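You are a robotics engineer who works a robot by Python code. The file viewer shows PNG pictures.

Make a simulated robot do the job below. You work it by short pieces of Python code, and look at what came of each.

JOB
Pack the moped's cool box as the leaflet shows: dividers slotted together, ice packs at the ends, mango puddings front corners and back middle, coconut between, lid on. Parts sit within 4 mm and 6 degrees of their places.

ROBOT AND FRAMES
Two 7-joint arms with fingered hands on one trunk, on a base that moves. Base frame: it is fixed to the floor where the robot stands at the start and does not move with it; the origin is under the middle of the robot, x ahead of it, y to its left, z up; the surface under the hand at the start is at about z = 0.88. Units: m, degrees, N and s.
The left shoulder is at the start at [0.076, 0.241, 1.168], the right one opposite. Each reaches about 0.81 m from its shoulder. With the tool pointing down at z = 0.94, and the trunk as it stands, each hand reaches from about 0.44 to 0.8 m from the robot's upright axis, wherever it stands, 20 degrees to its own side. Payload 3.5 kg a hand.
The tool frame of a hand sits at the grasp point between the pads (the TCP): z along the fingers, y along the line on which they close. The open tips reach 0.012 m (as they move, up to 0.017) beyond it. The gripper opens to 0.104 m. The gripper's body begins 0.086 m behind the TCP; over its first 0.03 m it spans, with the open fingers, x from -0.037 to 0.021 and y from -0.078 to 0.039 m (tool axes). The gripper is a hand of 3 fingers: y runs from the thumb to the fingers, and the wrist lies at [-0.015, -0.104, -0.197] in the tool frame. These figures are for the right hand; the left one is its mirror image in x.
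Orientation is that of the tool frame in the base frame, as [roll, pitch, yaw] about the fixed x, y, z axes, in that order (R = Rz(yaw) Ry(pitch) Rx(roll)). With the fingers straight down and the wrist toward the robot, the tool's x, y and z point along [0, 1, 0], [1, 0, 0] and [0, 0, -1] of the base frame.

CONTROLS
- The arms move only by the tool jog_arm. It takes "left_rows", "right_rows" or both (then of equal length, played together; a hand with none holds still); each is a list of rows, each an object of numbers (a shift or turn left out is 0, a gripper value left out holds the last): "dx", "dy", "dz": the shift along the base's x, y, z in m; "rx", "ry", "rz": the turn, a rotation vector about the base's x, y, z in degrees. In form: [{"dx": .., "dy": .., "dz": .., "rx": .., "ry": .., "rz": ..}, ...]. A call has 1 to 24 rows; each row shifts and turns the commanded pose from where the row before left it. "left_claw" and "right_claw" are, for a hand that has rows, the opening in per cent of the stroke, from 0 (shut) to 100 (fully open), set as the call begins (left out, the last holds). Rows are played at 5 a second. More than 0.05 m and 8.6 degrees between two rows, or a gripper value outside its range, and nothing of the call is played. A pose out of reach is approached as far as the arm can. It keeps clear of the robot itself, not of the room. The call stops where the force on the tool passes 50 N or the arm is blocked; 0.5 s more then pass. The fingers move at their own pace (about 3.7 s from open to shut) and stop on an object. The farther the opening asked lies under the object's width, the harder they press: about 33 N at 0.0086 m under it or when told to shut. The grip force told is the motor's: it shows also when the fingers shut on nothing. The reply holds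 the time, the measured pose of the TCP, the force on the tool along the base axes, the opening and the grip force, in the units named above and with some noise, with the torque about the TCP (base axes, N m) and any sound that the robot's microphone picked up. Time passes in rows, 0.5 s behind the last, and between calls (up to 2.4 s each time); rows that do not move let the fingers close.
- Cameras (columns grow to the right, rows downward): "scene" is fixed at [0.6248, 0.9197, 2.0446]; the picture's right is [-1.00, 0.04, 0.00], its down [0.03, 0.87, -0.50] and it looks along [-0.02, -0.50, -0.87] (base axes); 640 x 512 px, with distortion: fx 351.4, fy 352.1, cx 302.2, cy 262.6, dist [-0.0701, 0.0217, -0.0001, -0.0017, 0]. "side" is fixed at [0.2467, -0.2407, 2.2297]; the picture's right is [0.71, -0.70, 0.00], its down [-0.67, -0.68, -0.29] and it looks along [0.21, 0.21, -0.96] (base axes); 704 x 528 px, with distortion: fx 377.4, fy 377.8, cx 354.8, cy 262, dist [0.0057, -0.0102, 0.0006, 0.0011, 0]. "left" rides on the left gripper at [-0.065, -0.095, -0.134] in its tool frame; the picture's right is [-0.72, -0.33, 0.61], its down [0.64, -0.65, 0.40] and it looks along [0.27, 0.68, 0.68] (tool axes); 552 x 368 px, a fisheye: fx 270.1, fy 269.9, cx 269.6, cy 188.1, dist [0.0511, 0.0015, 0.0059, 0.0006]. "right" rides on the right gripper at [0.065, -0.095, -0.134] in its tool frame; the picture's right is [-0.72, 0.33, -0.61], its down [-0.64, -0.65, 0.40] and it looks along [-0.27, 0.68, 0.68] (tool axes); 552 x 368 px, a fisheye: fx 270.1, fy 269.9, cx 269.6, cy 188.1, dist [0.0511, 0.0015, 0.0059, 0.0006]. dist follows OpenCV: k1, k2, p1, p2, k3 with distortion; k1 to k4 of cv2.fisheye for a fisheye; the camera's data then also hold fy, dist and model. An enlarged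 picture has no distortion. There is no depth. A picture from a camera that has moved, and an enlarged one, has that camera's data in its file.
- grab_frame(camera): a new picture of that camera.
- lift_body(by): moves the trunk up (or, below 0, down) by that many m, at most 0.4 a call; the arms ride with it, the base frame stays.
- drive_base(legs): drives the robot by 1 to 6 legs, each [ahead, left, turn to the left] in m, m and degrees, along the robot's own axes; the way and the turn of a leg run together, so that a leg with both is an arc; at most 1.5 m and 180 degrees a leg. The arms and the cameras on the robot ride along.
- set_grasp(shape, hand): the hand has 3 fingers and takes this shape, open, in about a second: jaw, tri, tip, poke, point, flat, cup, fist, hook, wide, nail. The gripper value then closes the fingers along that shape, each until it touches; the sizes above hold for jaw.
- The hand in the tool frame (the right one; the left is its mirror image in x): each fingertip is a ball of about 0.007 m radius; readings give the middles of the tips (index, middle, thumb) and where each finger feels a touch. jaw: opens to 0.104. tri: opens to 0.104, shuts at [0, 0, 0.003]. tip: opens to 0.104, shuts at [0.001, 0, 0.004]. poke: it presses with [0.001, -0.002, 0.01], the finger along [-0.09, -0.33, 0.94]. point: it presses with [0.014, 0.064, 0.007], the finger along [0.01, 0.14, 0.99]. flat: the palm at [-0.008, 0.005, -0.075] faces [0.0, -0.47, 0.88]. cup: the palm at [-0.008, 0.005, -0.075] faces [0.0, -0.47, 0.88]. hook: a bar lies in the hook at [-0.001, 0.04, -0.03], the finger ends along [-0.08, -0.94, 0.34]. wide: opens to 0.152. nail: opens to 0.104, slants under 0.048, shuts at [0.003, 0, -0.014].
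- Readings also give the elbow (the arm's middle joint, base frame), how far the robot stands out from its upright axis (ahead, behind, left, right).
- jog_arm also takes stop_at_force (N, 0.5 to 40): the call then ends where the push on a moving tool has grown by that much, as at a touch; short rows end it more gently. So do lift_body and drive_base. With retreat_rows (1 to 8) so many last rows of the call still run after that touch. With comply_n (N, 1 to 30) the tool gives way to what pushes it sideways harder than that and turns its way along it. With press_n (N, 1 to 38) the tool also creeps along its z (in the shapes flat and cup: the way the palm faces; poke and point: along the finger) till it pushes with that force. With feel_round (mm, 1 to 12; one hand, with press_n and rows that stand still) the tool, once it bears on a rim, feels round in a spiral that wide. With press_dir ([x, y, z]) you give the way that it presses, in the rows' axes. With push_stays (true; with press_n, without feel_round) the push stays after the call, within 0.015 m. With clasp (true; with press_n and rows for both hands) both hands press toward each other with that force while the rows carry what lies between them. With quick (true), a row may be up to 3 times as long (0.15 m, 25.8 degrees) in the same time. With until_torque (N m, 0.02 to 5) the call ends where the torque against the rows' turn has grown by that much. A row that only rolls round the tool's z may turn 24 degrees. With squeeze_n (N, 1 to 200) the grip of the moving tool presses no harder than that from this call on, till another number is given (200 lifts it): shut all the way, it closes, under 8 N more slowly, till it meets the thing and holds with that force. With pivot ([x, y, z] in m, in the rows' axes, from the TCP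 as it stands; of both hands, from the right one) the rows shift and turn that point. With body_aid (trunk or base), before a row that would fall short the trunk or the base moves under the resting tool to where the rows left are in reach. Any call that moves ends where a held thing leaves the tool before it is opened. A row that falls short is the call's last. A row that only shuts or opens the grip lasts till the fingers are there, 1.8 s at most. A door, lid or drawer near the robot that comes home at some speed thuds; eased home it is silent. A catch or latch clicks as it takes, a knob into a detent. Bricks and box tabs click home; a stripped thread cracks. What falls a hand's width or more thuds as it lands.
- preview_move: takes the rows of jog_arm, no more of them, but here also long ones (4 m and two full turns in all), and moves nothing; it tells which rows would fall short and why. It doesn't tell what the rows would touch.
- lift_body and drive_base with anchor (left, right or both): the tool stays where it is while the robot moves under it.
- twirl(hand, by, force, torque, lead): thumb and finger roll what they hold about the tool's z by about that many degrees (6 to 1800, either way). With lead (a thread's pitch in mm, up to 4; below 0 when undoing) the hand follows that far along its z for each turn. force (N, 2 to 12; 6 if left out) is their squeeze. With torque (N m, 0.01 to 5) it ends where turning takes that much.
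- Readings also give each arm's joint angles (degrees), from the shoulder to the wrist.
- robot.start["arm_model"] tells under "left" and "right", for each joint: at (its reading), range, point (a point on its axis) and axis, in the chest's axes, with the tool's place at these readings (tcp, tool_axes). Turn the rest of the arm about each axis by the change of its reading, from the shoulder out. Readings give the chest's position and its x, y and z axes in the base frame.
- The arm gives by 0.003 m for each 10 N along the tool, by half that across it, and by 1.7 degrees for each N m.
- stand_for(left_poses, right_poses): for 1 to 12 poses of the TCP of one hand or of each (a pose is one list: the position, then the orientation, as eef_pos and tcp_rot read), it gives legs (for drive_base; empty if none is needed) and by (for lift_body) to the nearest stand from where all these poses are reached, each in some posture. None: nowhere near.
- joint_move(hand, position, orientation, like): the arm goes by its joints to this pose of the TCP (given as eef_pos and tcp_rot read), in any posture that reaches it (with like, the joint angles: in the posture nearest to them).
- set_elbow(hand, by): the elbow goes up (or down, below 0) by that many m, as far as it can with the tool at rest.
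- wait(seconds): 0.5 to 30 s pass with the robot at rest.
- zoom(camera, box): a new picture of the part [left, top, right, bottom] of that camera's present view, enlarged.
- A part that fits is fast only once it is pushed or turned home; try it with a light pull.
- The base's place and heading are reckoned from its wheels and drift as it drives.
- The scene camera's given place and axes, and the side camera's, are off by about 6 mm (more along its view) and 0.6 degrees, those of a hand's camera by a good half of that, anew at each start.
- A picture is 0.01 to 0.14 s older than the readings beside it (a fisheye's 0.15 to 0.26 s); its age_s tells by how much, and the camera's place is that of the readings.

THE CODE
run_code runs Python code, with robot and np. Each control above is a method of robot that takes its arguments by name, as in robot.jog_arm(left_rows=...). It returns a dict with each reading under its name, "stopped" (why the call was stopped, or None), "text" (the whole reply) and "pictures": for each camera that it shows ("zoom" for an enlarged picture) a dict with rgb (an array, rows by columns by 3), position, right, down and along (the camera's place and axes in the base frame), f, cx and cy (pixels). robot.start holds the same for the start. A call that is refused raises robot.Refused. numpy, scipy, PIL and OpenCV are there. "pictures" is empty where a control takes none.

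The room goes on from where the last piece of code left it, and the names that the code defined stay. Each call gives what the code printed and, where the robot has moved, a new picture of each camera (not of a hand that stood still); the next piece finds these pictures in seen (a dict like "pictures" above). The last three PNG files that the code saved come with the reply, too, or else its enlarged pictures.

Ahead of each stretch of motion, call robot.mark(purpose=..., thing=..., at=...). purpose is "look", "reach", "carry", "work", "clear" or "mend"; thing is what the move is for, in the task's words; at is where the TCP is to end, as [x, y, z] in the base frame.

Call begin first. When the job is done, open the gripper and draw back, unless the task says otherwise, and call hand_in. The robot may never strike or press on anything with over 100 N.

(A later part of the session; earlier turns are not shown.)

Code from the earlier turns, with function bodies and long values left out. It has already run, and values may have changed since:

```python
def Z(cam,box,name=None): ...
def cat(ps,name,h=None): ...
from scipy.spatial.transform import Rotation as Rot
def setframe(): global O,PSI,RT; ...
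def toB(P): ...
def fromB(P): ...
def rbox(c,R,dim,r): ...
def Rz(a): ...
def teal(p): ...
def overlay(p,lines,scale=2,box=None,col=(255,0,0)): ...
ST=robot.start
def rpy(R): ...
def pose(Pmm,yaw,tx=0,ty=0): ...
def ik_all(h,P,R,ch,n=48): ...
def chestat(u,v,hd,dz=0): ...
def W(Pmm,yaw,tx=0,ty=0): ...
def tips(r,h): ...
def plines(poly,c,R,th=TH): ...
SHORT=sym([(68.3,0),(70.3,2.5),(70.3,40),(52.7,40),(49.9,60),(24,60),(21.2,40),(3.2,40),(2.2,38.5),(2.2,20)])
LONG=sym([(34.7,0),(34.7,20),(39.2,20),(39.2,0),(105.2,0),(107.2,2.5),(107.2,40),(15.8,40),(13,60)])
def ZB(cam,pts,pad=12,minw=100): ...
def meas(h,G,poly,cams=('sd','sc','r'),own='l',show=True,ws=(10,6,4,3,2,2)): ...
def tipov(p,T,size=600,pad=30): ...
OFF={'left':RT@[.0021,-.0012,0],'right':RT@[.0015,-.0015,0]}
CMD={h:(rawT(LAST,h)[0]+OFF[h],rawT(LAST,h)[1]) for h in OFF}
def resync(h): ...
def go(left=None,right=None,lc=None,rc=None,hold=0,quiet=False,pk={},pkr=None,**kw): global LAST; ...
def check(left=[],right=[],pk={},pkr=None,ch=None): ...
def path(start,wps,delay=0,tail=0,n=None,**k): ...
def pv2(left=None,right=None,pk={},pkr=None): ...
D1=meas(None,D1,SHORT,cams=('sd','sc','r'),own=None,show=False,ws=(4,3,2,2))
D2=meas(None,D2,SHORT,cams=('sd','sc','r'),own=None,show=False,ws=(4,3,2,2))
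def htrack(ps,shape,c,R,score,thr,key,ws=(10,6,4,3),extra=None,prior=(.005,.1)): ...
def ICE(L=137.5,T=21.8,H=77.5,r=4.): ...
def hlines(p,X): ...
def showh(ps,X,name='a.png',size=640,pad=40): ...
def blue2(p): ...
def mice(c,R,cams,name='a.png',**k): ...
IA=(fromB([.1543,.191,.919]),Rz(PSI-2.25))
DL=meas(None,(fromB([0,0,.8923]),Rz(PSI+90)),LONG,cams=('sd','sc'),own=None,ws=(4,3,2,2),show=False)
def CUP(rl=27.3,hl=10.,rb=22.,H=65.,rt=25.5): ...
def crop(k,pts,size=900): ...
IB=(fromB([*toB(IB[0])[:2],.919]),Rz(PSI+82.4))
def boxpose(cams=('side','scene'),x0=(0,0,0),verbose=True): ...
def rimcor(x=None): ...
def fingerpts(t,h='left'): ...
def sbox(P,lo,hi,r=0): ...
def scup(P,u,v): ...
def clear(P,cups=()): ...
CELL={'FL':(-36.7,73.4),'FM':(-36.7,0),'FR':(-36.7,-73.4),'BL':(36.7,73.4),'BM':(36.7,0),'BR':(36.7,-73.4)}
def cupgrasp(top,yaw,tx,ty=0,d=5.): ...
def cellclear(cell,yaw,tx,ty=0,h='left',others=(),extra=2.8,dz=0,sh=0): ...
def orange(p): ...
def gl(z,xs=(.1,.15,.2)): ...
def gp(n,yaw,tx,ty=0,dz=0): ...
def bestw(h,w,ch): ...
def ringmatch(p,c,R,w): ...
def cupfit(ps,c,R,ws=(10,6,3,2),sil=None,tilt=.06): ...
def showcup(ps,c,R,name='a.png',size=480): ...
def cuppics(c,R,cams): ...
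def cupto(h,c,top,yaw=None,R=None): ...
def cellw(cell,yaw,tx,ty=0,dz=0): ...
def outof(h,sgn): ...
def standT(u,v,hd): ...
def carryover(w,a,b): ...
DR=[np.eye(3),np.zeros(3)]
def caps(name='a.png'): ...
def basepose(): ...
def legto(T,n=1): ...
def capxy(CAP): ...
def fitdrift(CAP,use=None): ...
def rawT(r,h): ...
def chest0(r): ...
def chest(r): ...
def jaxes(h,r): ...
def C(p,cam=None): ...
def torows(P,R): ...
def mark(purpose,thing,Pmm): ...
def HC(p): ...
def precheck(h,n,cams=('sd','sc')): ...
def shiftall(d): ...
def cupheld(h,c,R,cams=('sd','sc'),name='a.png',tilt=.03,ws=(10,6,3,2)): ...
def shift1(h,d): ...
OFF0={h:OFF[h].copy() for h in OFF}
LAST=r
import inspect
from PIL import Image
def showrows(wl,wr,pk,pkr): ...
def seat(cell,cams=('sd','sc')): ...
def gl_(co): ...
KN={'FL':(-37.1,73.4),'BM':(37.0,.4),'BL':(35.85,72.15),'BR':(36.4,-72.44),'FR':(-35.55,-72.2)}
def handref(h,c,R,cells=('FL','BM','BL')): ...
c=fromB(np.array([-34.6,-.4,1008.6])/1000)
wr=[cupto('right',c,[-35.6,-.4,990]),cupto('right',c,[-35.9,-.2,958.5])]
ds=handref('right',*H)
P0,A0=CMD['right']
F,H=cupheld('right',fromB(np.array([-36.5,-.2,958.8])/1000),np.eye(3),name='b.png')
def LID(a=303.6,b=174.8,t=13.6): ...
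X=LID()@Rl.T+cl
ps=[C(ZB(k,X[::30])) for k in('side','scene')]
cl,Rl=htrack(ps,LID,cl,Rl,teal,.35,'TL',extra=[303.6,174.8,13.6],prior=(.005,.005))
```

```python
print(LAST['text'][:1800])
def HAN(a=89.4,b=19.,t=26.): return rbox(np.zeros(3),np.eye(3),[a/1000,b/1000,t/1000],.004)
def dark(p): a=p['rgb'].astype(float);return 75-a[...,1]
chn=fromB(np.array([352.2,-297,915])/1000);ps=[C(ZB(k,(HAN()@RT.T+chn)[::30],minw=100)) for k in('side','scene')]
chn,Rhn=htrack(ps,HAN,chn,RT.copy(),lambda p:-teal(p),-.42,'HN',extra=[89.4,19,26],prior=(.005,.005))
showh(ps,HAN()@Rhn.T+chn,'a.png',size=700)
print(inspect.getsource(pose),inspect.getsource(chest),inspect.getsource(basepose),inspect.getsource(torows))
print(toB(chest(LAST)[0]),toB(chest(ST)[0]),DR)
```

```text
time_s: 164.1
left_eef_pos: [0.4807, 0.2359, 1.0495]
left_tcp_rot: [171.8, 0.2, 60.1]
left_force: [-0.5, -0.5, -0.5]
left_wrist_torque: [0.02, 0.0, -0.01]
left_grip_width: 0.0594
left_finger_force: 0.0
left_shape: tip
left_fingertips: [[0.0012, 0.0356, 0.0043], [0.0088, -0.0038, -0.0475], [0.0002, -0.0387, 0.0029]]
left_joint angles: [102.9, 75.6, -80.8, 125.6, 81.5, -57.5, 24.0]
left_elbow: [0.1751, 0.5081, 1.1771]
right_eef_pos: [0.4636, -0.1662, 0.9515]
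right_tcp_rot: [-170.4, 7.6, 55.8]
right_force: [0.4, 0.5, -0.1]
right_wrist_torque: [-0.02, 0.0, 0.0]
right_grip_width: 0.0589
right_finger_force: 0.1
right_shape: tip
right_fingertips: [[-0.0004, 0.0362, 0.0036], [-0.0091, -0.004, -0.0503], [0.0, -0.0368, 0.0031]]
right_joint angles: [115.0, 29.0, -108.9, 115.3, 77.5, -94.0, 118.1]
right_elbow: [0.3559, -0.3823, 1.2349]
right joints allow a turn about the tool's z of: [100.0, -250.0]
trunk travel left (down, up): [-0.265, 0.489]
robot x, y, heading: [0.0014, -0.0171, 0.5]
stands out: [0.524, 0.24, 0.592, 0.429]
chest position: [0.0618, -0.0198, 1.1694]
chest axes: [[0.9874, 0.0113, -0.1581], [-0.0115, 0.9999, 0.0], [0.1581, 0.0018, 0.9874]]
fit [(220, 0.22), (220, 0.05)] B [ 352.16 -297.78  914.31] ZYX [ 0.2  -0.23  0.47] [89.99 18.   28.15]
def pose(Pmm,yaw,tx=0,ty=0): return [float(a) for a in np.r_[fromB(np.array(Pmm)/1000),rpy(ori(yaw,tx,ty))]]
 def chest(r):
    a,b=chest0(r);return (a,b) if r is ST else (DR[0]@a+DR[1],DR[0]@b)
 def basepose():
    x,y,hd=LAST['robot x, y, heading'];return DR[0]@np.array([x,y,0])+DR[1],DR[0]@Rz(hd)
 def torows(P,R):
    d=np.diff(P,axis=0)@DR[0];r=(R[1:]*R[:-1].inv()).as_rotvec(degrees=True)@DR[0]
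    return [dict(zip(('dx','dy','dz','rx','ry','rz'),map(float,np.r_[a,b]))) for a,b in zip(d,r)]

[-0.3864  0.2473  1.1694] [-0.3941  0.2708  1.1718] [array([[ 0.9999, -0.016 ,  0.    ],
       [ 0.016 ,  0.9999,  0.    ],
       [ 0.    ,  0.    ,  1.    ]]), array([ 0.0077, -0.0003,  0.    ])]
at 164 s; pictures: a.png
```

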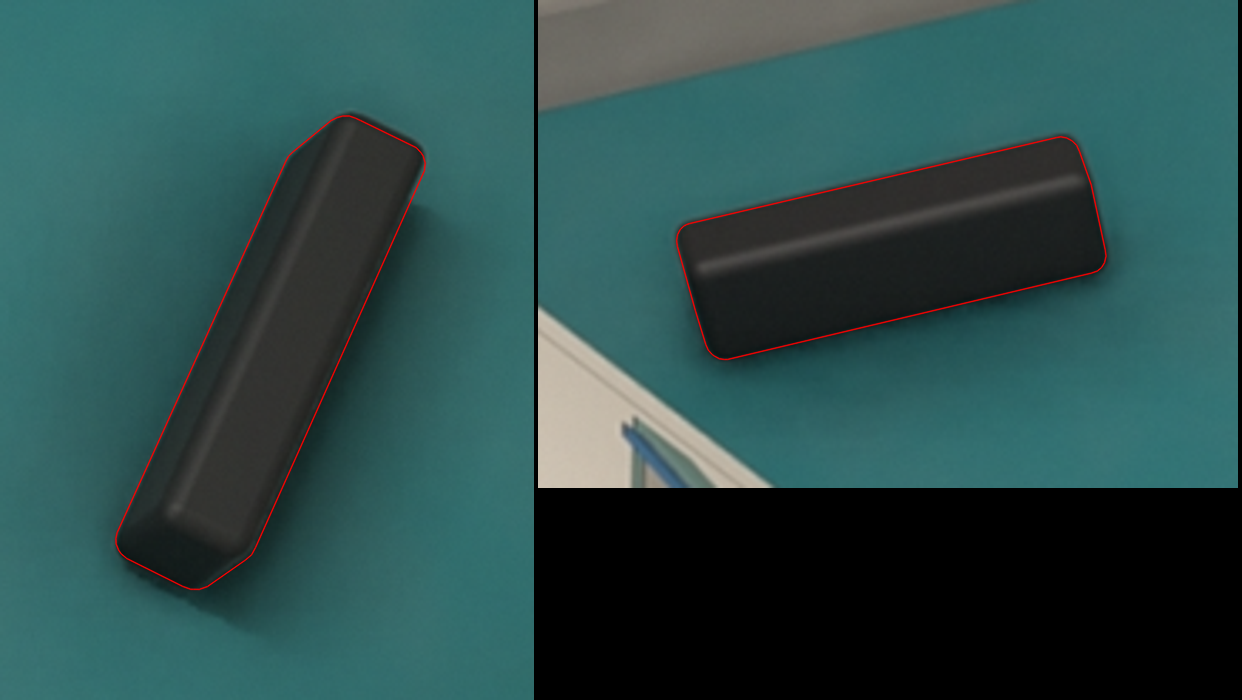

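```python
import time
def poseO(w): return [float(a) for a in np.r_[(w[0]-DR[1])@DR[0],rpy(DR[0].T@w[1])]]
def lidw(tx,ty): return [W([352,-297,917],-90,tx,ty),W([340,-297,960],-90,tx,ty),W([0,0,1045],0,tx,ty),W([0,0,1010],0,tx,ty)]
for tx,ty in[(0,0),(0,20),(0,30),(10,20),(15,30)]:
    try:
        r_=robot.stand_for(right_poses=[poseO(w) for w in lidw(tx,ty)]);print(tx,ty,r_['text'][:300])
    except Exception as e: print(e)
def okpost(h,w,ch,n=36):
    best=(-99,0,None)
    for m,q,E in ik_all(h,w[0],w[1],ch,n):
        if q[5]>=0 or q[1]>=90: continue
        wall=(toB(E)[1]+.448-.072)*1000
        if wall>15 and m>best[0]: best=(m,wall,q)
    return best
t0=time.time();res_=[]
for u_ in(-330,-360):
  for v_ in(50,100,150,200,260,320):
    for hd in(-45,-30,-15,0,15):
      ch=chestat(u_,v_,hd)
      for tx,ty in[(0,0),(0,20),(0,30),(10,25)]:
        ms=[]
        for w in lidw(tx,ty):
            ms.append(okpost('right',w,ch)[0])
            if ms[-1]<-5: break
        res_.append((min(ms),u_,v_,hd,tx,ty,np.round(ms)))
for x in sorted(res_,key=lambda a:-a[0])[:25]: print(x)
print(time.time()-t0)
```

```text
0 0 legs: [[0.225, -0.375, 0.0], [0.0, 0.0, 60.0]]
by: 0.0
0 20 legs: [[0.15, -0.3, 0.0], [0.0, 0.0, 30.0]]
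by: -0.1
0 30 legs: [[0.075, -0.225, 0.0], [0.0, 0.0, 30.0]]
by: -0.2
10 20 legs: [[0.225, -0.3, 0.0], [0.0, 0.0, 30.0]]
by: 0.0
15 30 legs: [[0.225, -0.3, 0.0], [0.0, 0.0, 15.0]]
by: 0.0
(np.float64(7.670102348984528), -330, 50, -15, 10, 25, array([27., 33.,  9.,  8.]))
(np.float64(4.637150144228713), -330, 100, -15, 10, 25, array([26., 36.,  6.,  5.]))
(np.float64(3.5256124050201834), -360, 320, 15, 0, 30, array([41., 50.,  4.,  4.]))
(np.float64(2.9156487852254713), -330, 320, 15, 10, 25, array([41., 49.,  4.,  3.]))
(np.float64(1.987266394966582), -330, 320, 0, 0, 30, array([31., 44.,  3.,  2.]))
(np.float64(0.7062464185200952), -330, 320, 15, 0, 30, array([55., 53.,  1.,  1.]))
(np.float64(-0.2241449117072989), -360, 50, 0, 10, 25, array([41., 39.,  1., -0.]))
(np.float64(-0.5776448799853142), -330, 50, -15, 0, 30, array([26., 31.,  0., -1.]))
(np.float64(-1.7304118869124636), -360, 200, 0, 10, 25, array([34., 45., -0., -2.]))
(np.float64(-2.0827033017164354), -330, 260, 0, 10, 25, array([38., 47., -1., -2.]))
(np.float64(-2.4389971716455534), -360, 260, 0, 0, 30, array([30., 44., -2., -2.]))
(np.float64(-3.0934024234744584), -360, 100, 0, 10, 25, array([46., 42., -2., -3.]))
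(np.float64(-3.232042535828896), -360, 260, 15, 10, 25, array([46., 50., -2., -3.]))
(np.float64(-3.6163995853771667), -360, 150, 0, 10, 25, array([45., 45., -2., -4.]))
(np.float64(-3.6181994814036216), -330, 100, -15, 0, 30, array([30., 36., -3., -4.]))
(np.float64(-4.302006318926431), -330, 150, -15, 0, 30, array([30., 40., -4., -4.]))
(np.float64(-4.9549105789431565), -330, 320, 15, 0, 20, array([42., 50., -4., -5.]))
(np.float64(-5.160463119460758), -360, 50, 0, 0, 20, array([36., 31., -4., -5.]))
(np.float64(-5.891523851736395), -330, 260, 15, 10, 25, array([53., 48., -6.]))
(np.float64(-6.067543540235192), -330, 50, 0, 10, 25, array([36., 33., -4., -6.]))
(np.float64(-6.109029393073683), -330, 200, 0, 10, 25, array([50., 45., -6.]))
(np.float64(-6.505225110684819), -360, 260, 15, 0, 30, array([52., 48., -7.]))
(np.float64(-6.591936108286632), -330, 260, 0, 0, 30, array([50., 48., -7.]))
(np.float64(-6.706671159106918), -360, 50, 15, 0, 0, array([27., 23., -7.]))
(np.float64(-7.452916580587271), -360, 50, 0, 0, 30, array([33., 29., -7.]))
0.2956068515777588
at 164 s; pictures: scene, side
```

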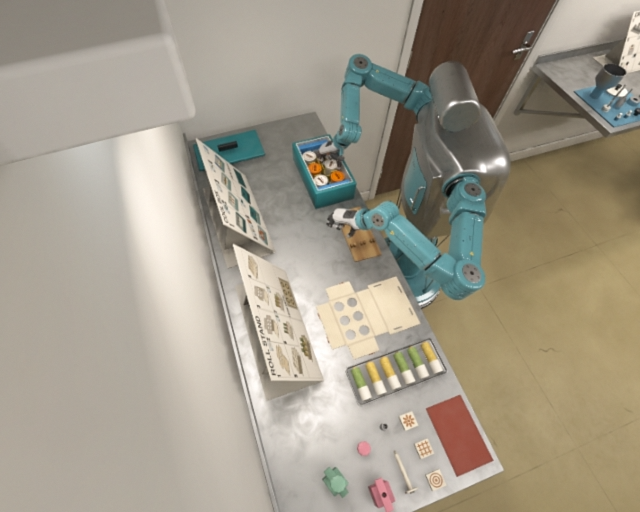

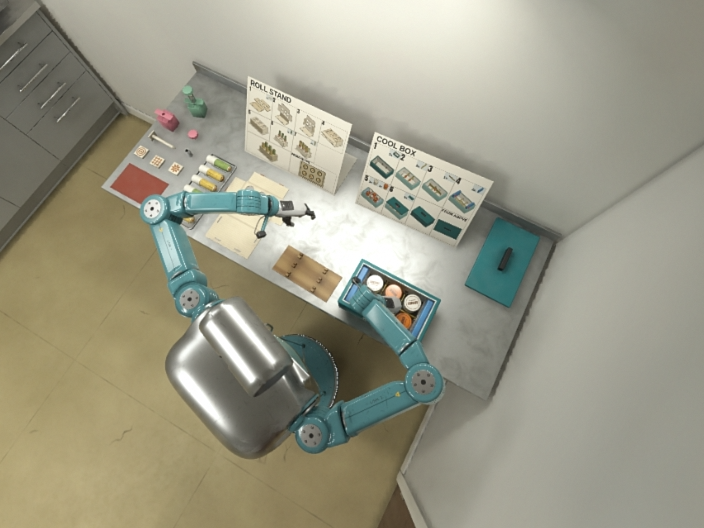

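```python
SA=(-335,110,0);SB=(-480,150,0)
for ty in(0,10,15,20):
    print(ty,[(round(o[0]),round(o[1]),None if o[2] is None else o[2].round()) for o in [okpost('right',w,chestat(*S_)) for w,S_ in zip(lidw(0,ty),(SA,SA,SB,SB))]])
wpre=W([318,-300,985],-90,0,14)
w0=carryover(wpre,standT(*SA),basepose());print(toB(w0[0])*1000)
wr=outof('right',1)+[(fromB([.06,-.2,1.035]),Rot.from_matrix([CMD['right'][1],w0[1]]).mean([.3,.7]).as_matrix()),w0]
pkr=dict(blend=[.002,.005,.03,.06],acc=.008,v0=.002)
check(right=wr,pk=pkr);pv2(None,wr,pkr)
print(np.array([toB(p)*1000 for p in path(CMD['right'],wr,**pkr)[0]]).round())
print(legto(standT(*SA)))
```

```text
0 [(-99, 0, None), (-99, 0, None), (19, 111, array([ 139.,   40., -120.,  125.,   75.,  -66.,   88.])), (17, 111, array([ 134.,   40., -121.,  127.,   68.,  -65.,   92.]))]
10 [(34, 154, array([  98.,   23., -108.,   36.,   66.,  -81.,  113.])), (31, 130, array([ 106.,   28., -113.,   47.,   70.,  -84.,  116.])), (17, 82, array([ 139.,   47., -122.,  127.,   73.,  -57.,   89.])), (16, 82, array([ 134.,   47., -123.,  128.,   65.,  -57.,   93.]))]
15 [(36, 128, array([ 100.,   28., -111.,   48.,   64.,  -78.,  122.])), (31, 110, array([ 108.,   32., -116.,   57.,   69.,  -81.,  124.])), (16, 69, array([ 139.,   50., -123.,  128.,   73.,  -53.,   89.])), (15, 69, array([ 134.,   51., -124.,  129.,   64.,  -52.,   94.]))]
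20 [(35, 104, array([  97.,   33., -102.,   56.,   54.,  -80.,  128.])), (32, 89, array([ 104.,   37., -106.,   64.,   58.,  -83.,  129.])), (16, 58, array([ 139.,   54., -124.,  128.,   72.,  -49.,   90.])), (15, 57, array([ 133.,   54., -125.,  129.,   63.,  -47.,   94.]))]
[  81.9447 -297.9456  985.    ]
0 gap 223 (6, 8) wall 200 margins 18 22 elbows [-130.  722. 1170.] [-200. -176. 1237.]
1 gap 224 (6, 8) wall 200 margins 18 22 elbows [-130.  722. 1170.] [-201. -176. 1241.]
2 gap 226 (6, 8) wall 199 margins 18 21 elbows [-130.  722. 1170.] [-204. -177. 1247.]
3 gap 228 (6, 8) wall 199 margins 18 20 elbows [-130.  722. 1170.] [-209. -177. 1259.]
4 gap 230 (5, 8) wall 200 margins 18 19 elbows [-130.  722. 1170.] [-215. -176. 1274.]
5 gap 242 (5, 8) wall 195 margins 18 17 elbows [-130.  722. 1170.] [-224. -181. 1284.]
6 gap 260 (5, 8) wall 186 margins 18 15 elbows [-130.  722. 1170.] [-229. -190. 1276.]
7 gap 288 (5, 8) wall 179 margins 18 17 elbows [-130.  722. 1170.] [-236. -197. 1276.]
8 gap 319 (6, 8) wall 175 margins 18 18 elbows [-130.  722. 1170.] [-240. -201. 1276.]
9 gap 351 (6, 8) wall 173 margins 18 20 elbows [-130.  722. 1170.] [-242. -203. 1274.]
10 gap 374 (5, 3) wall 173 margins 18 22 elbows [-130.  722. 1170.] [-241. -203. 1273.]
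11 gap 377 (0, 0) wall 173 margins 18 24 elbows [-130.  722. 1170.] [-238. -203. 1269.]
12 gap 377 (0, 0) wall 149 margins 18 24 elbows [-130.  722. 1170.] [-235. -204. 1261.]
13 gap 377 (0, 0) wall 125 margins 18 22 elbows [-130.  722. 1170.] [-231. -203. 1254.]
14 gap 377 (0, 0) wall 107 margins 18 19 elbows [-130.  722. 1170.] [-227. -201. 1250.]
15 gap 377 (0, 0) wall 95 margins 18 20 elbows [-130.  722. 1170.] [-225. -202. 1241.]
16 gap 377 (0, 0) wall 89 margins 18 21 elbows [-130.  722. 1170.] [-223. -202. 1236.]
16 ['every row is in reach']
[[ -35.   -2.  950.]
 [ -35.   -3.  955.]
 [ -33.   -5.  967.]
 [ -32.   -6.  987.]
 [ -31.   -7. 1014.]
 [ -25.  -20. 1041.]
 [ -14.  -43. 1043.]
 [   2.  -77. 1041.]
 [  18. -110. 1040.]
 [  33. -143. 1038.]
 [  47. -174. 1035.]
 [  58. -203. 1028.]
 [  67. -235. 1016.]
 [  73. -260. 1004.]
 [  78. -279.  995.]
 [  81. -292.  988.]
 [  82. -298.  985.]]
[[0.12856144116970955, -0.14091821973954605, 14.873615277286502]]
at 164 s; pictures: scene, side
```

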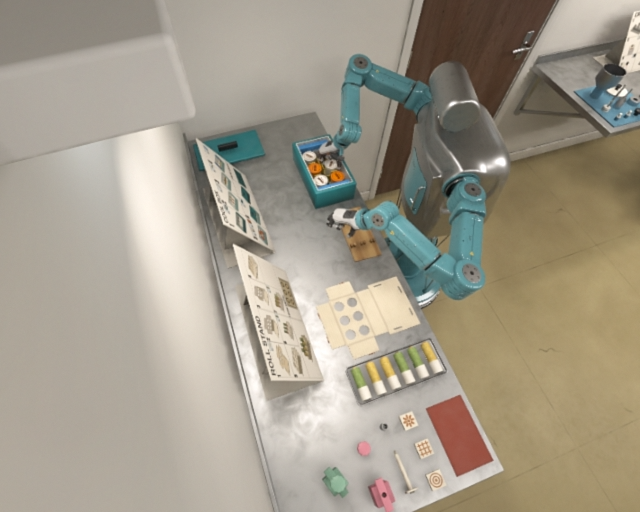

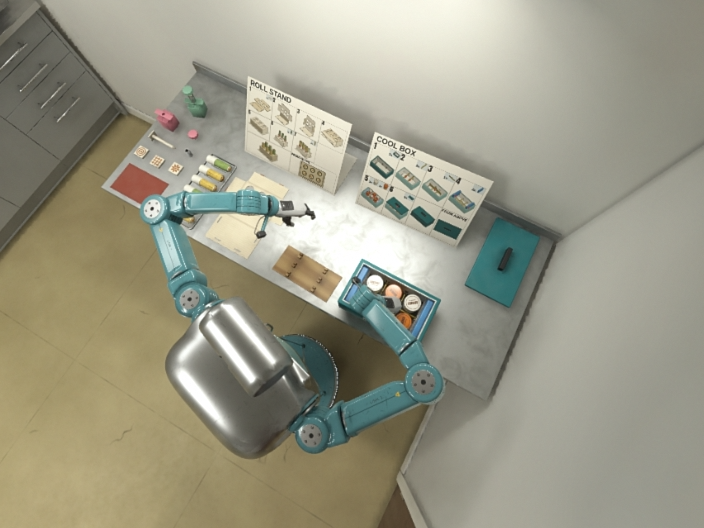

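```python
P0,A0=CMD['right'];yh=A0[:,1]*[1,1,0];yh/=np.linalg.norm(yh)
wr=[(P0+[0,0,.009],A0),(P0+[0,0,.02]+yh*.0015,A0),(P0+[0,0,.095]+yh*.007,A0)]+wr[3:]
mark('reach','lid',toB(w0[0])*1000)
go(right=wr,pk=pkr)
FIN={k:seat(k) for k in CELL};boxpose()
K_=rimcor();p_=[C(ZB(k,K_,pad=12)) for k in('side','scene')];cat([a['rgb'] for a in p_],'b.png')
print(D1,D2,DL,IA,IB)
```

```text
rows 16
right cmd [  81.9 -297.9  985. ] read-cmd [ 0.9 -0.   0.4] fk-cmd [ 0.6  0.2 -0.5] ang [-104.7   14.1    0.1] 0.26 F [ 0.1 -0.6 -0.4] T [0.02 0.02 0.02] w 0.0589 gf 0.1 
   q [112.9, 37.6, -114.6, 68.7, 67.7, -87.6, 126.4] elb [-242. -215. 1214.] tips [[-0.4, 36.2, 3.6], [-9.1, -4.7, -46.9], [0.0, -36.8, 3.1]]
t 167.7 stopped: None {}
FL cup [(72, 0.1), (72, 0.02)] top [-36.92  73.48 958.8 ] foot [-36.93  73.62 893.8 ] lean [ 0.01 -0.13]
FM cup [(72, 0.07), (72, 0.01)] top [-37.22   0.05 958.63] foot [-37.27   0.2  893.63] lean [ 0.04 -0.13]
FR cup [(72, 0.04), (72, 0.24)] top [-35.59 -72.15 958.74] foot [-35.61 -72.05 893.74] lean [ 0.02 -0.09]
BL cup [(72, 0.15), (72, 0.02)] top [ 35.91  72.12 959.02] foot [ 35.77  72.32 894.02] lean [ 0.12 -0.18]
BM cup [(61, 0.12), (72, 0.04)] top [ 36.98   0.41 959.05] foot [ 36.88   0.69 894.05] lean [ 0.09 -0.25]
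BR cup [(72, 0.09), (72, 0.22)] top [ 36.4  -72.44 958.87] foot [ 36.3  -72.27 893.87] lean [ 0.09 -0.15]
box du,dv,dyaw [-0.12  0.04 -0.01] 1291 0.2
(array([ 0.5195, -0.1833,  0.8925]), array([[ 0.9622, -0.2723,  0.0005],
       [ 0.2723,  0.9622,  0.0029],
       [-0.0013, -0.0027,  1.    ]])) (array([ 0.5004, -0.1131,  0.8926]), array([[ 0.9596, -0.2814, -0.0041],
       [ 0.2814,  0.9596,  0.0081],
       [ 0.0017, -0.0089,  1.    ]])) (array([ 0.5102, -0.148 ,  0.8927]), array([[-0.2804, -0.9599,  0.0023],
       [ 0.9599, -0.2804,  0.0013],
       [-0.0006,  0.0026,  1.    ]])) (array([0.6046, 0.0785, 0.919 ]), array([[ 0.9701, -0.2426,  0.    ],
       [ 0.2426,  0.9701,  0.    ],
       [ 0.    ,  0.    ,  1.    ]])) (array([ 0.7234, -0.0737,  0.919 ]), array([[-0.1511, -0.9885,  0.    ],
       [ 0.9885, -0.1511,  0.    ],
       [ 0.    ,  0.    ,  1.    ]]))
at 168 s; pictures: scene, right, side, b.png
```

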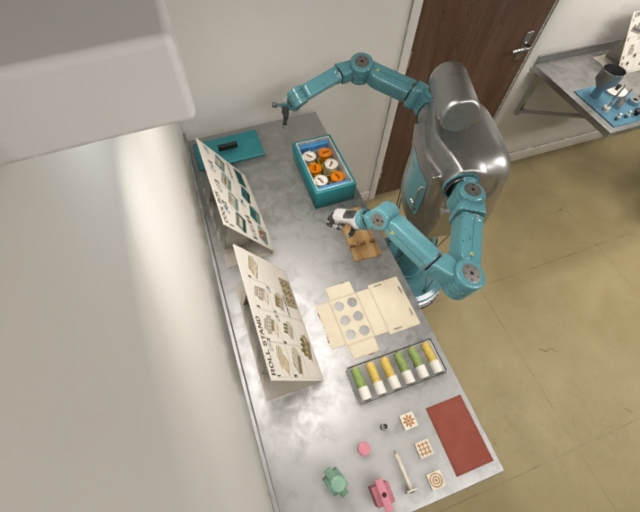

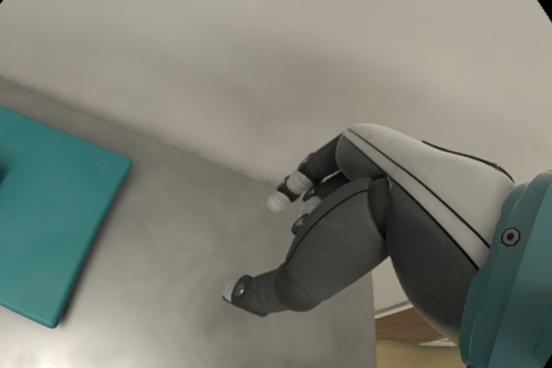

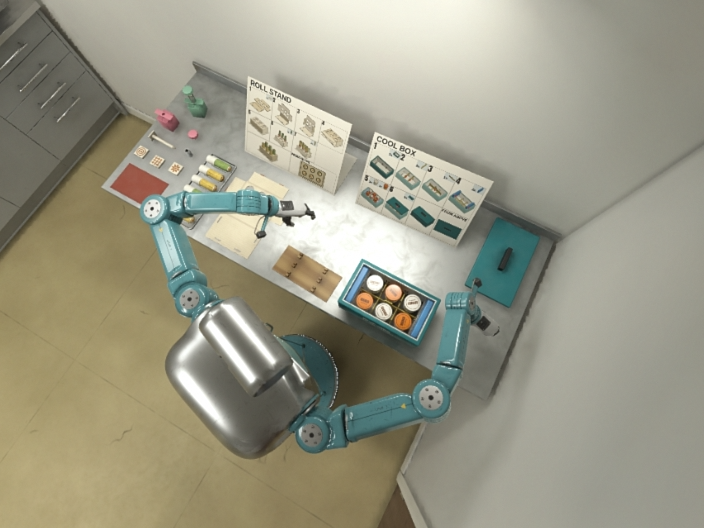

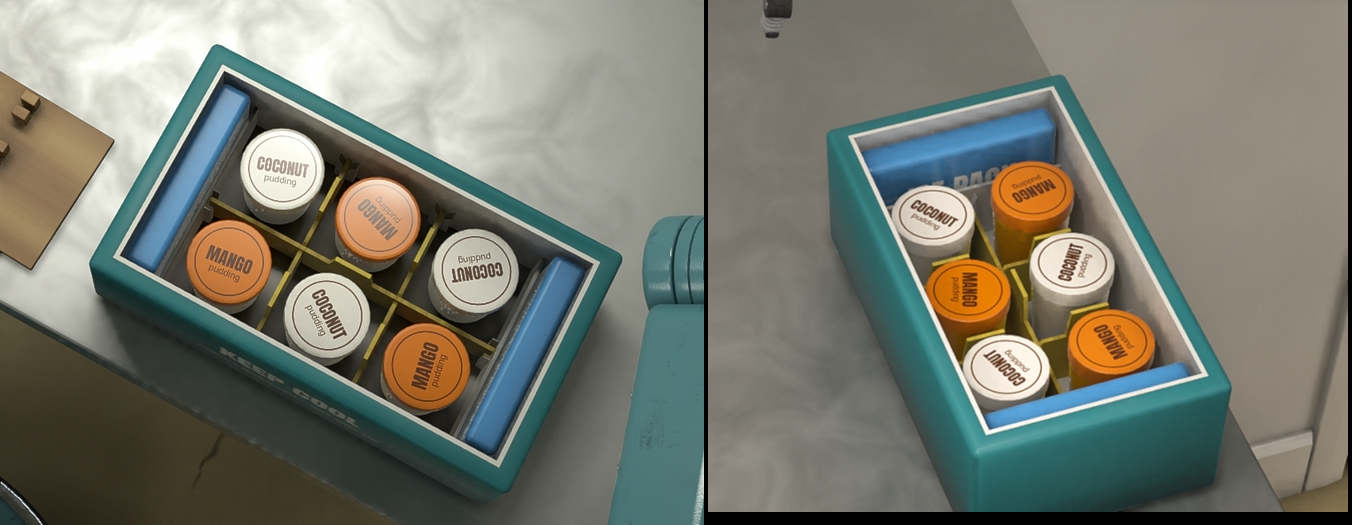

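```python
for s_ in(1,-1):
    mice(fromB([0,s_*.124,.9315]),RT.copy(),('sd','sc'),name='c.png' if s_==1 else None,prior=(.003,.03))
for G_,poly in((D1,SHORT),(D2,SHORT),(DL,LONG)): meas(None,G_,poly,('sd','sc'),None,show=False,ws=(4,3,2,2))
z1=Z('side',[350,128,500,250]);z2=Z('side',[354,168,404,212]);z3=Z('side',[380,180,470,248])
cat([z1['rgb'],z2['rgb']],'a.png');z4=Z('left',[225,35,335,185]);cat([z3['rgb'],z4['rgb']],'b.png')
```

```text
fit [(177, 0.22), (80, 0.05)] B [  1.59 128.08 936.51] ZYX [0.18 0.16 2.45] []
fit [(179, 0.19), (96, 0.08)] B [   0.14 -126.37  930.68] ZYX [-0.22 -0.05 -2.44] []
fit [(67, 0.37), (47, 0.28)] B [ -3.14 -35.55 894.26] ZYX [-0.1   2.65 -0.62]
fit [(46, 0.05), (73, 0.25)] B [  3.3   38.8  893.87] ZYX [-0.07 -2.3   2.47]
fit [(47, 0.01), (87, 0.02)] B [  0.41   0.08 892.81] ZYX [90.    0.01 -0.07]
at 168 s; pictures: c.png, a.png, b.png
```

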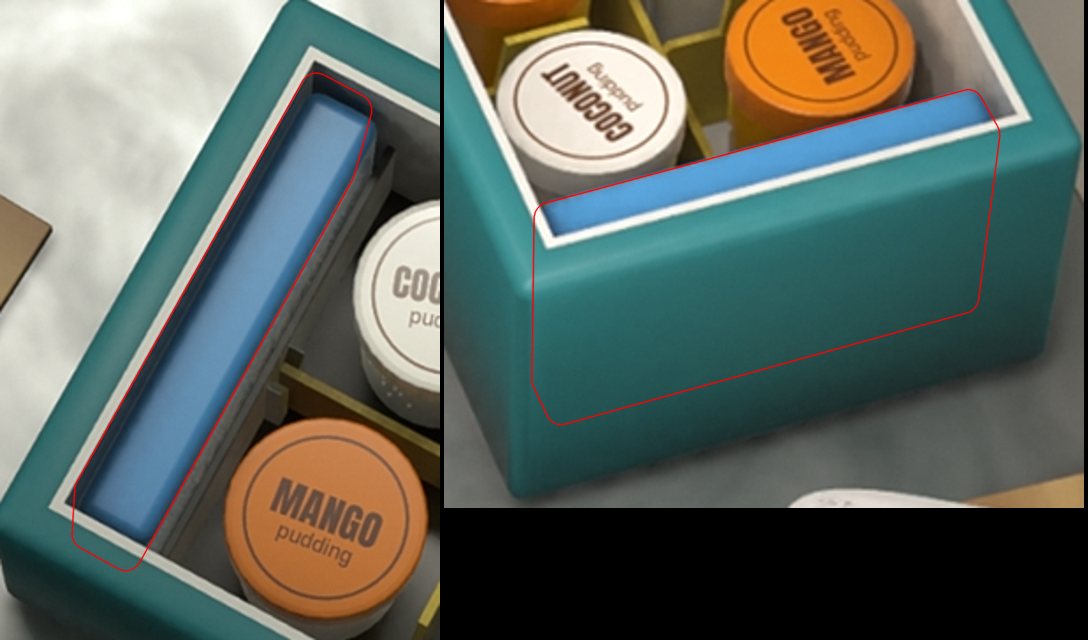

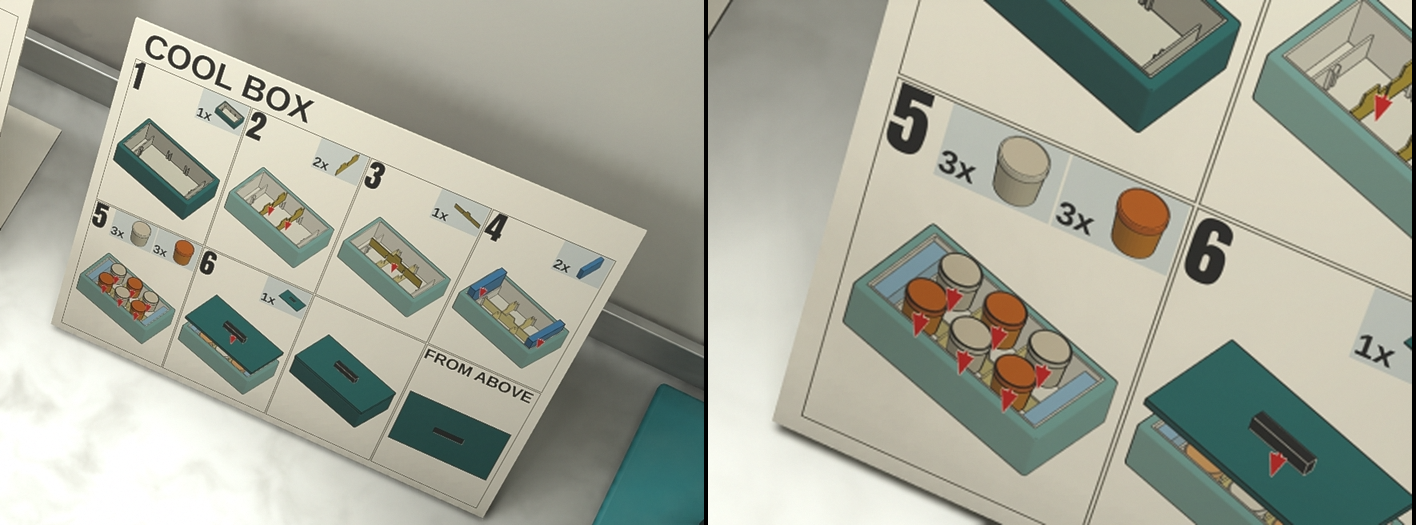

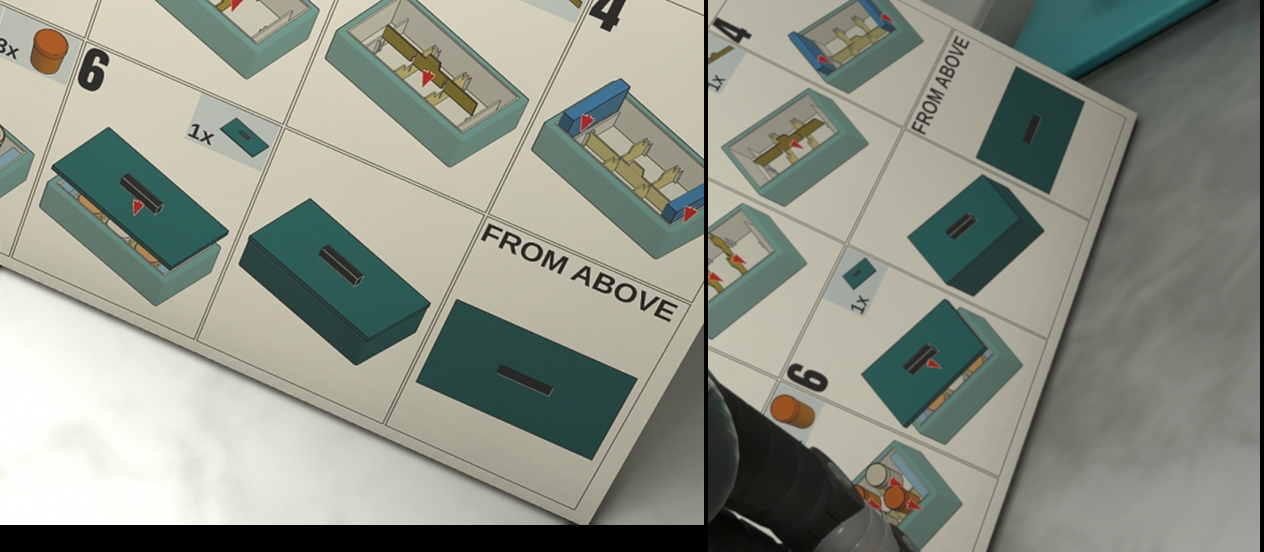

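```python
ims=[]
for s_ in(1,-1):
    X=ICE()@RT.T+fromB([0,s_*.124,.9315]);ps=[C(ZB(k,X[::30],pad=10)) for k in('side','scene')];showh(ps,X,'t.png',size=600);ims.append(np.array(Image.open('t.png')))
cat(ims,'a.png')
Ls=plines(SHORT,fromB([0,-.0367,.8925]),RT)+plines(SHORT,fromB([0,.0367,.8925]),RT)
ps=[C(ZB(k,np.vstack(Ls),pad=5)) for k in('side','scene')]
cat([overlay(p_,Ls,1.4) for p_ in ps],'b.png')
import os;os.remove('t.png')
```

```text
at 168 s; pictures: b.png
```

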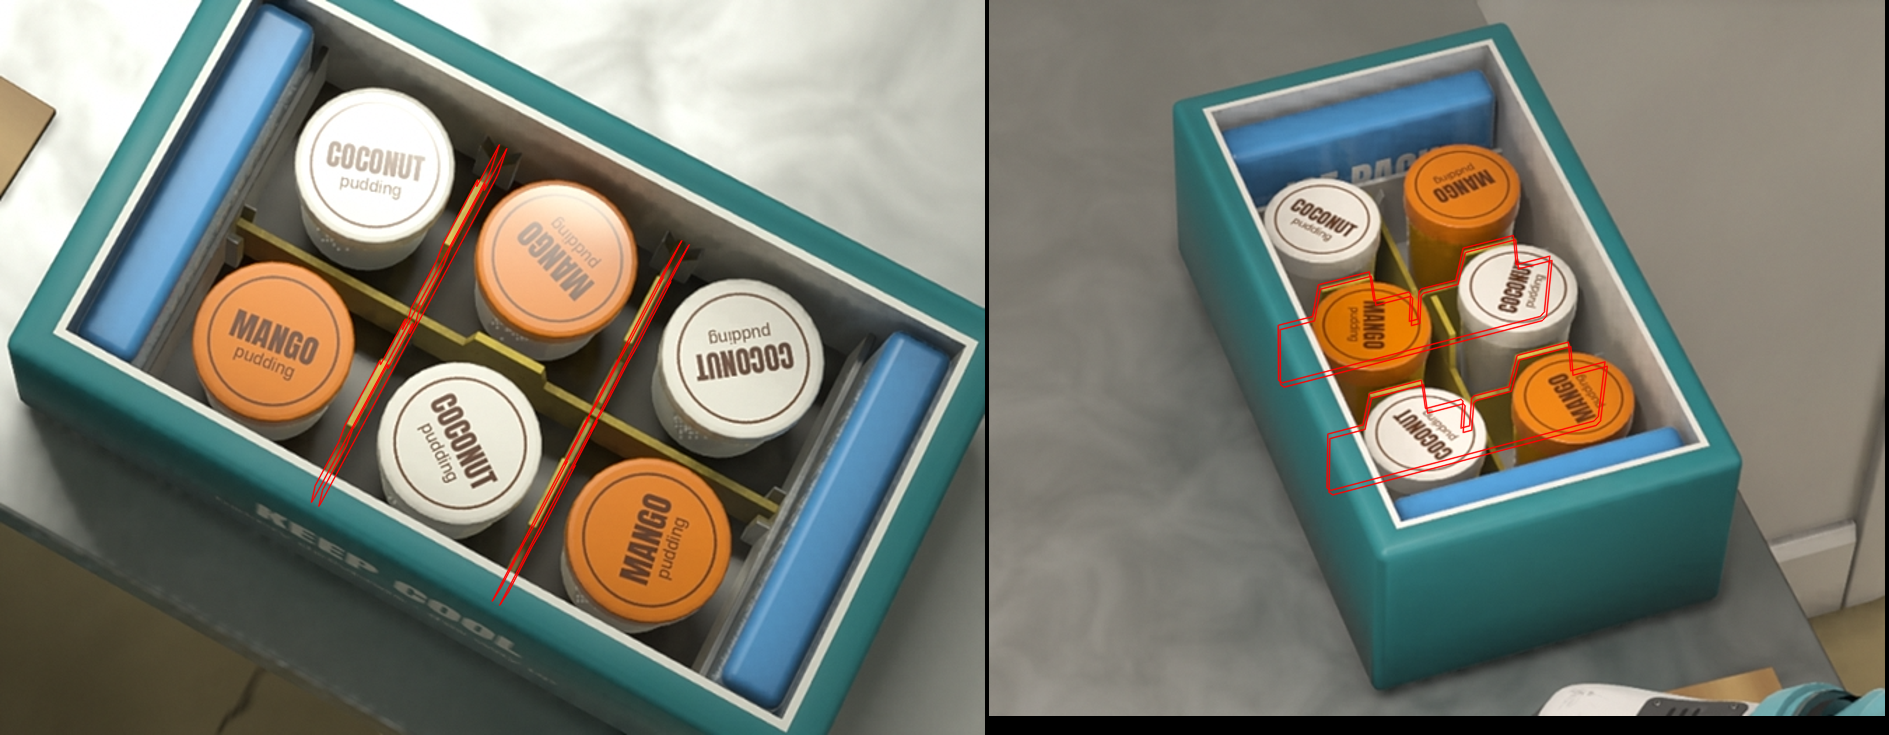

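```python
Image.open('a.png').save('c.png')
```

```text
at 168 s; pictures: none, as the robot has not moved
```

```python
print([i.shape for i in ims])
Image.fromarray(ims[0]).save('a.png');Image.fromarray(ims[1]).save('b.png')
```

```text
[(600, 1019, 3), (600, 1035, 3)]
at 168 s; pictures: a.png, b.png
```

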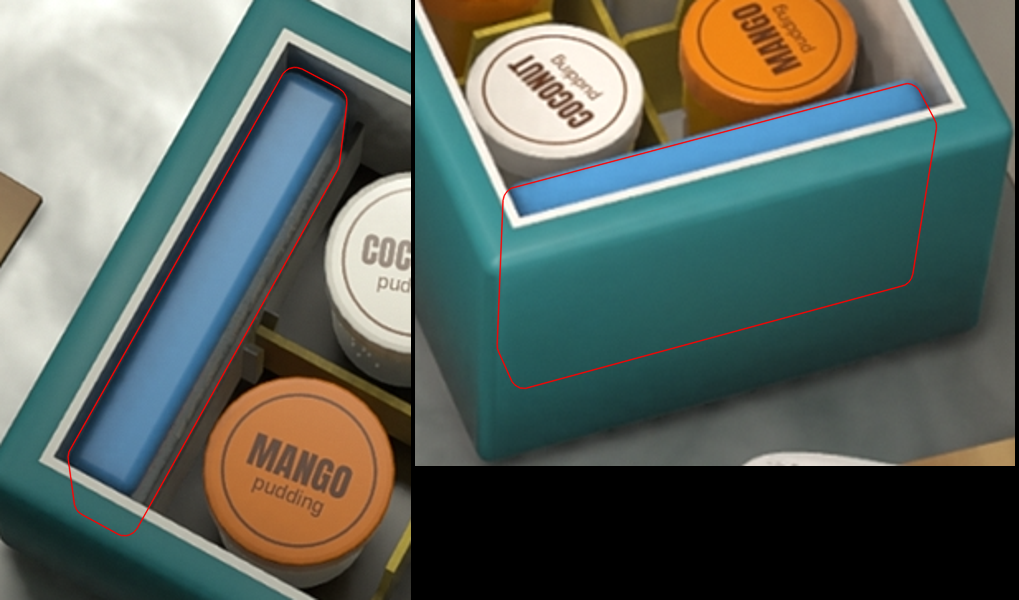

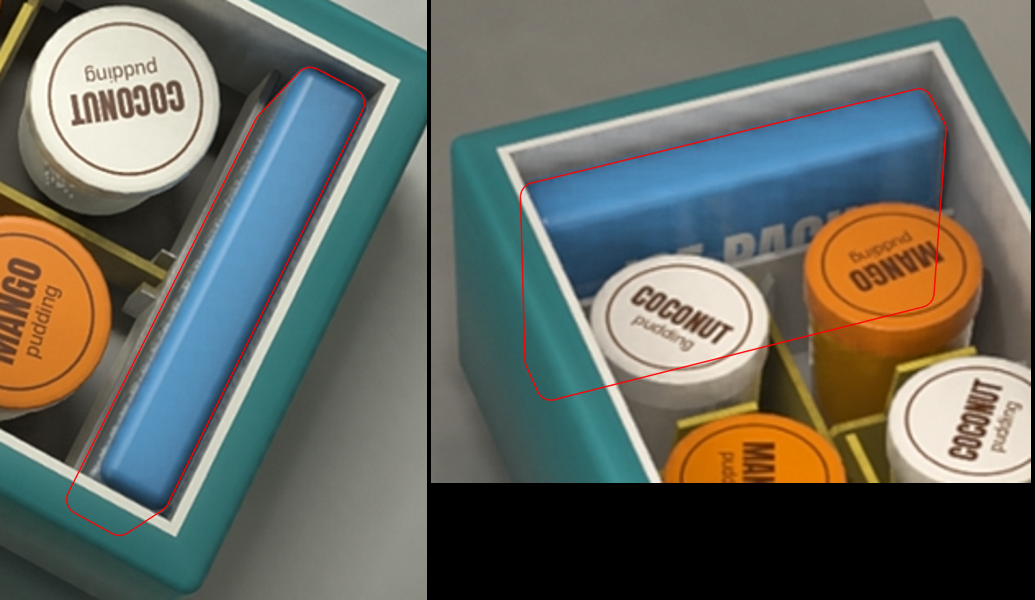

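```python
leg=legto(standT(*SA));B0=basepose()
def along(B0,leg,f):
    a,b,th=np.array(leg)*f;th=np.radians(th);s,c_=(np.sin(th)/th,(1-np.cos(th))/th) if abs(th)>1e-9 else (1,0)
    return B0[0]+B0[1]@np.r_[np.array([[s,-c_],[c_,s]])@[a,b],0],B0[1]@Rz(np.degrees(th))
tr=np.array([[toB(carryover(CMD[h],B0,along(B0,leg[0],f))[0])*1000 for h in('right','left')] for f in np.linspace(0,1,6)]);print(tr.reshape(6,6).round())
assert tr[:,0,1].min()>-325
mark('reach','lid',[318,-300,985])
r=robot.drive_base(legs=leg);LAST=r;print(r['stopped'],r['time_s'],r['robot x, y, heading'])
fitdrift(caps())
for h in CMD: OFF[h]=OFF0[h].copy();resync(h)
print({h:(toB(CMD[h][0])*1000).round(1) for h in CMD},toB(basepose()[0]))
```

```text
[[  82. -298.  985.   85.  380. 1050.]
 [ 129. -303.  985.   97.  374. 1050.]
 [ 176. -306.  985.  109.  368. 1050.]
 [ 224. -307.  985.  121.  364. 1050.]
 [ 271. -304.  985.  134.  360. 1050.]
 [ 318. -300.  985.  147.  356. 1050.]]
None 169.6 [0.1454, -0.1421, 15.2]
left 1 [ 7.3 -0.4 -5.3] 0.4
left 3 [  4.2   1.7 -11.7] 0.4
right 1 [17.2 -1.9 -0.9] 2.0
right 3 [ 18.6  -1.2 -11.3] 0.2
drift [10.2  1.   0. ] 0.98 [ 0.9 -1.2  0.8  0.  -2.  -1.7  0.3  2.9]
{'left': array([ 148.1,  352.7, 1049.5]), 'right': array([ 312.3, -306. ,  985. ])} [-0.3377  0.1063  0.    ]
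at 170 s; pictures: scene, right, left, side, a.png
```

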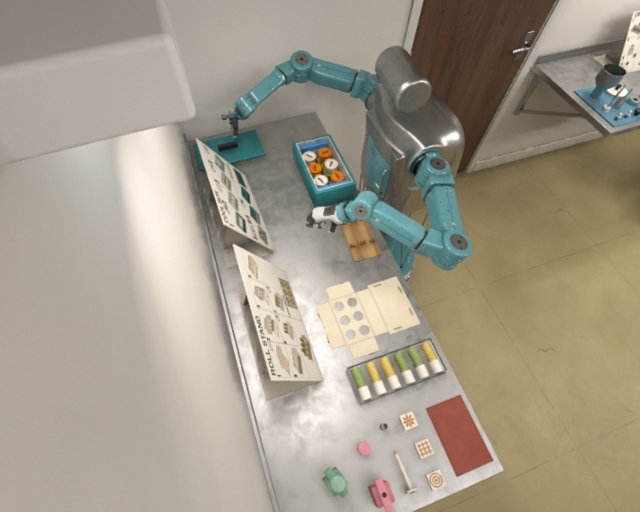

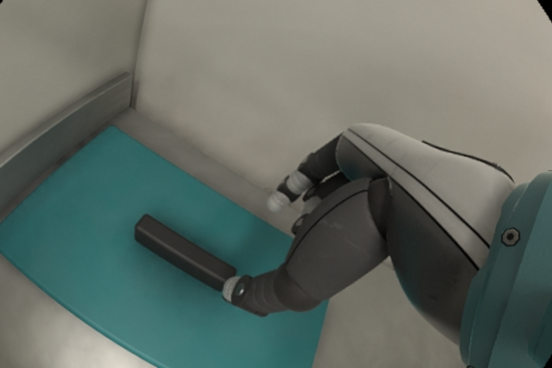

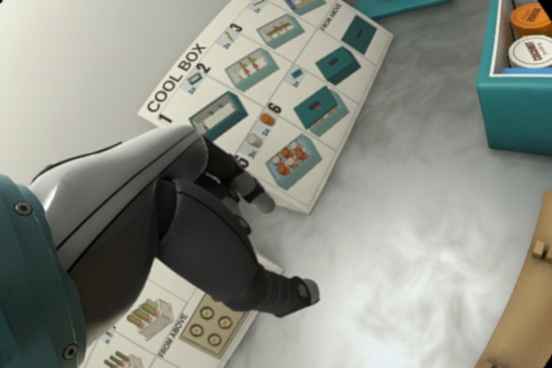

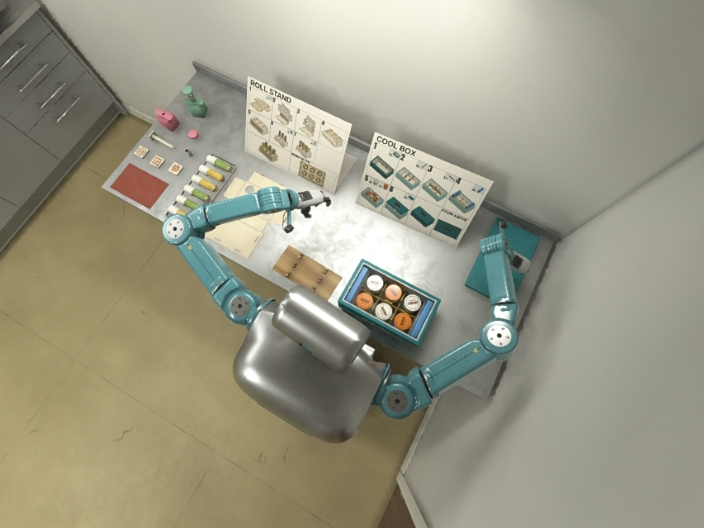

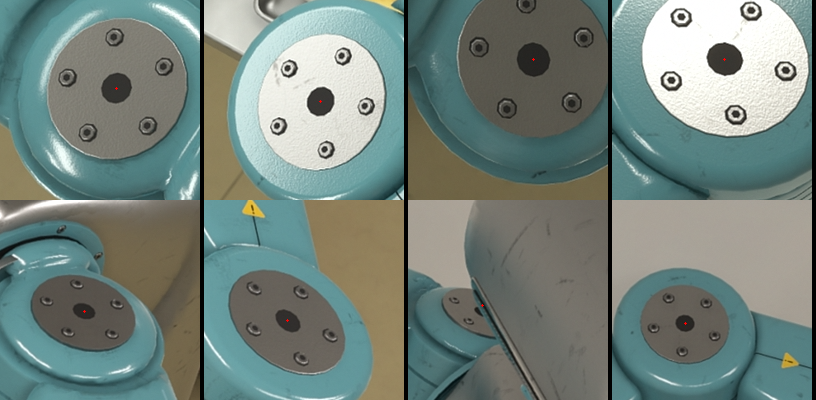

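```python
mark('reach','lid',[352,-297.5,919])
LAST=robot.set_grasp(shape='jaw',hand='right');print(LAST['right_fingertips'],LAST['right_grip_width'],LAST['stopped'])
def LID(a=304.,b=174.4,t=13.1): return rbox(np.zeros(3),np.eye(3),[a/1000,b/1000,t/1000],.004)
def HAN(a=90.,b=18.,t=28.): return rbox(np.zeros(3),np.eye(3),[a/1000,b/1000,t/1000],.004)
CL0=(cl.copy(),Rl.copy());HN0=(chn.copy(),Rl.copy())
ph=HC(ZB('right',(HAN()@Rl.T+chn)[::30],pad=15,minw=60));e1=htrack([ph],HAN,*HN0,lambda p:-teal(p),-.42,'HN',ws=(30,15,6,3),prior=(.008,.02))
pl_=HC(Z('right',[0,100,340,368]));e2=htrack([pl_],LID,*CL0,teal,.35,'TL',ws=(15,8,4,3),prior=(.008,.02))
T_=tips(LAST,'right');ps=[C(ZB(k,np.vstack([T_,chn]),pad=20)) for k in('side','scene')]
cat([tipov(p_,T_,pad=60,size=640) for p_ in ps],'b.png')
cat([overlay(ph,hlines(ph,HAN()@e1[1].T+e1[0])),overlay(pl_,hlines(pl_,LID()@e2[1].T+e2[0]))],'a.png')
```

```text
[[0.0056, 0.0578, 0.0028], [-0.0109, 0.0521, 0.0039], [-0.0005, -0.0593, 0.0023]] 0.0929 None
fit [(168, 0.02)] B [ 350.77 -295.27  916.67] ZYX [-0.05 -0.51 -0.58] []
Traceback (most recent call last):
  File "code118", line 7, in <module>
    pl_=HC(Z('right',[0,100,340,368]));e2=htrack([pl_],LID,*CL0,teal,.35,'TL',ws=(15,8,4,3),prior=(.008,.02))
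  File "code74", line 10, in HC
    h=p['cam'];P,A=CMD[h];q=dict(p);q['position']=P+A@MOUNT[h][0];q['right'],q['down'],q['along']=MOUNT[h][1]@A.T
      ~^^^^^^^
KeyError: 'cam'
at 171 s; pictures: scene, right, side, 1007_zoom.png, 1008_zoom.png
```

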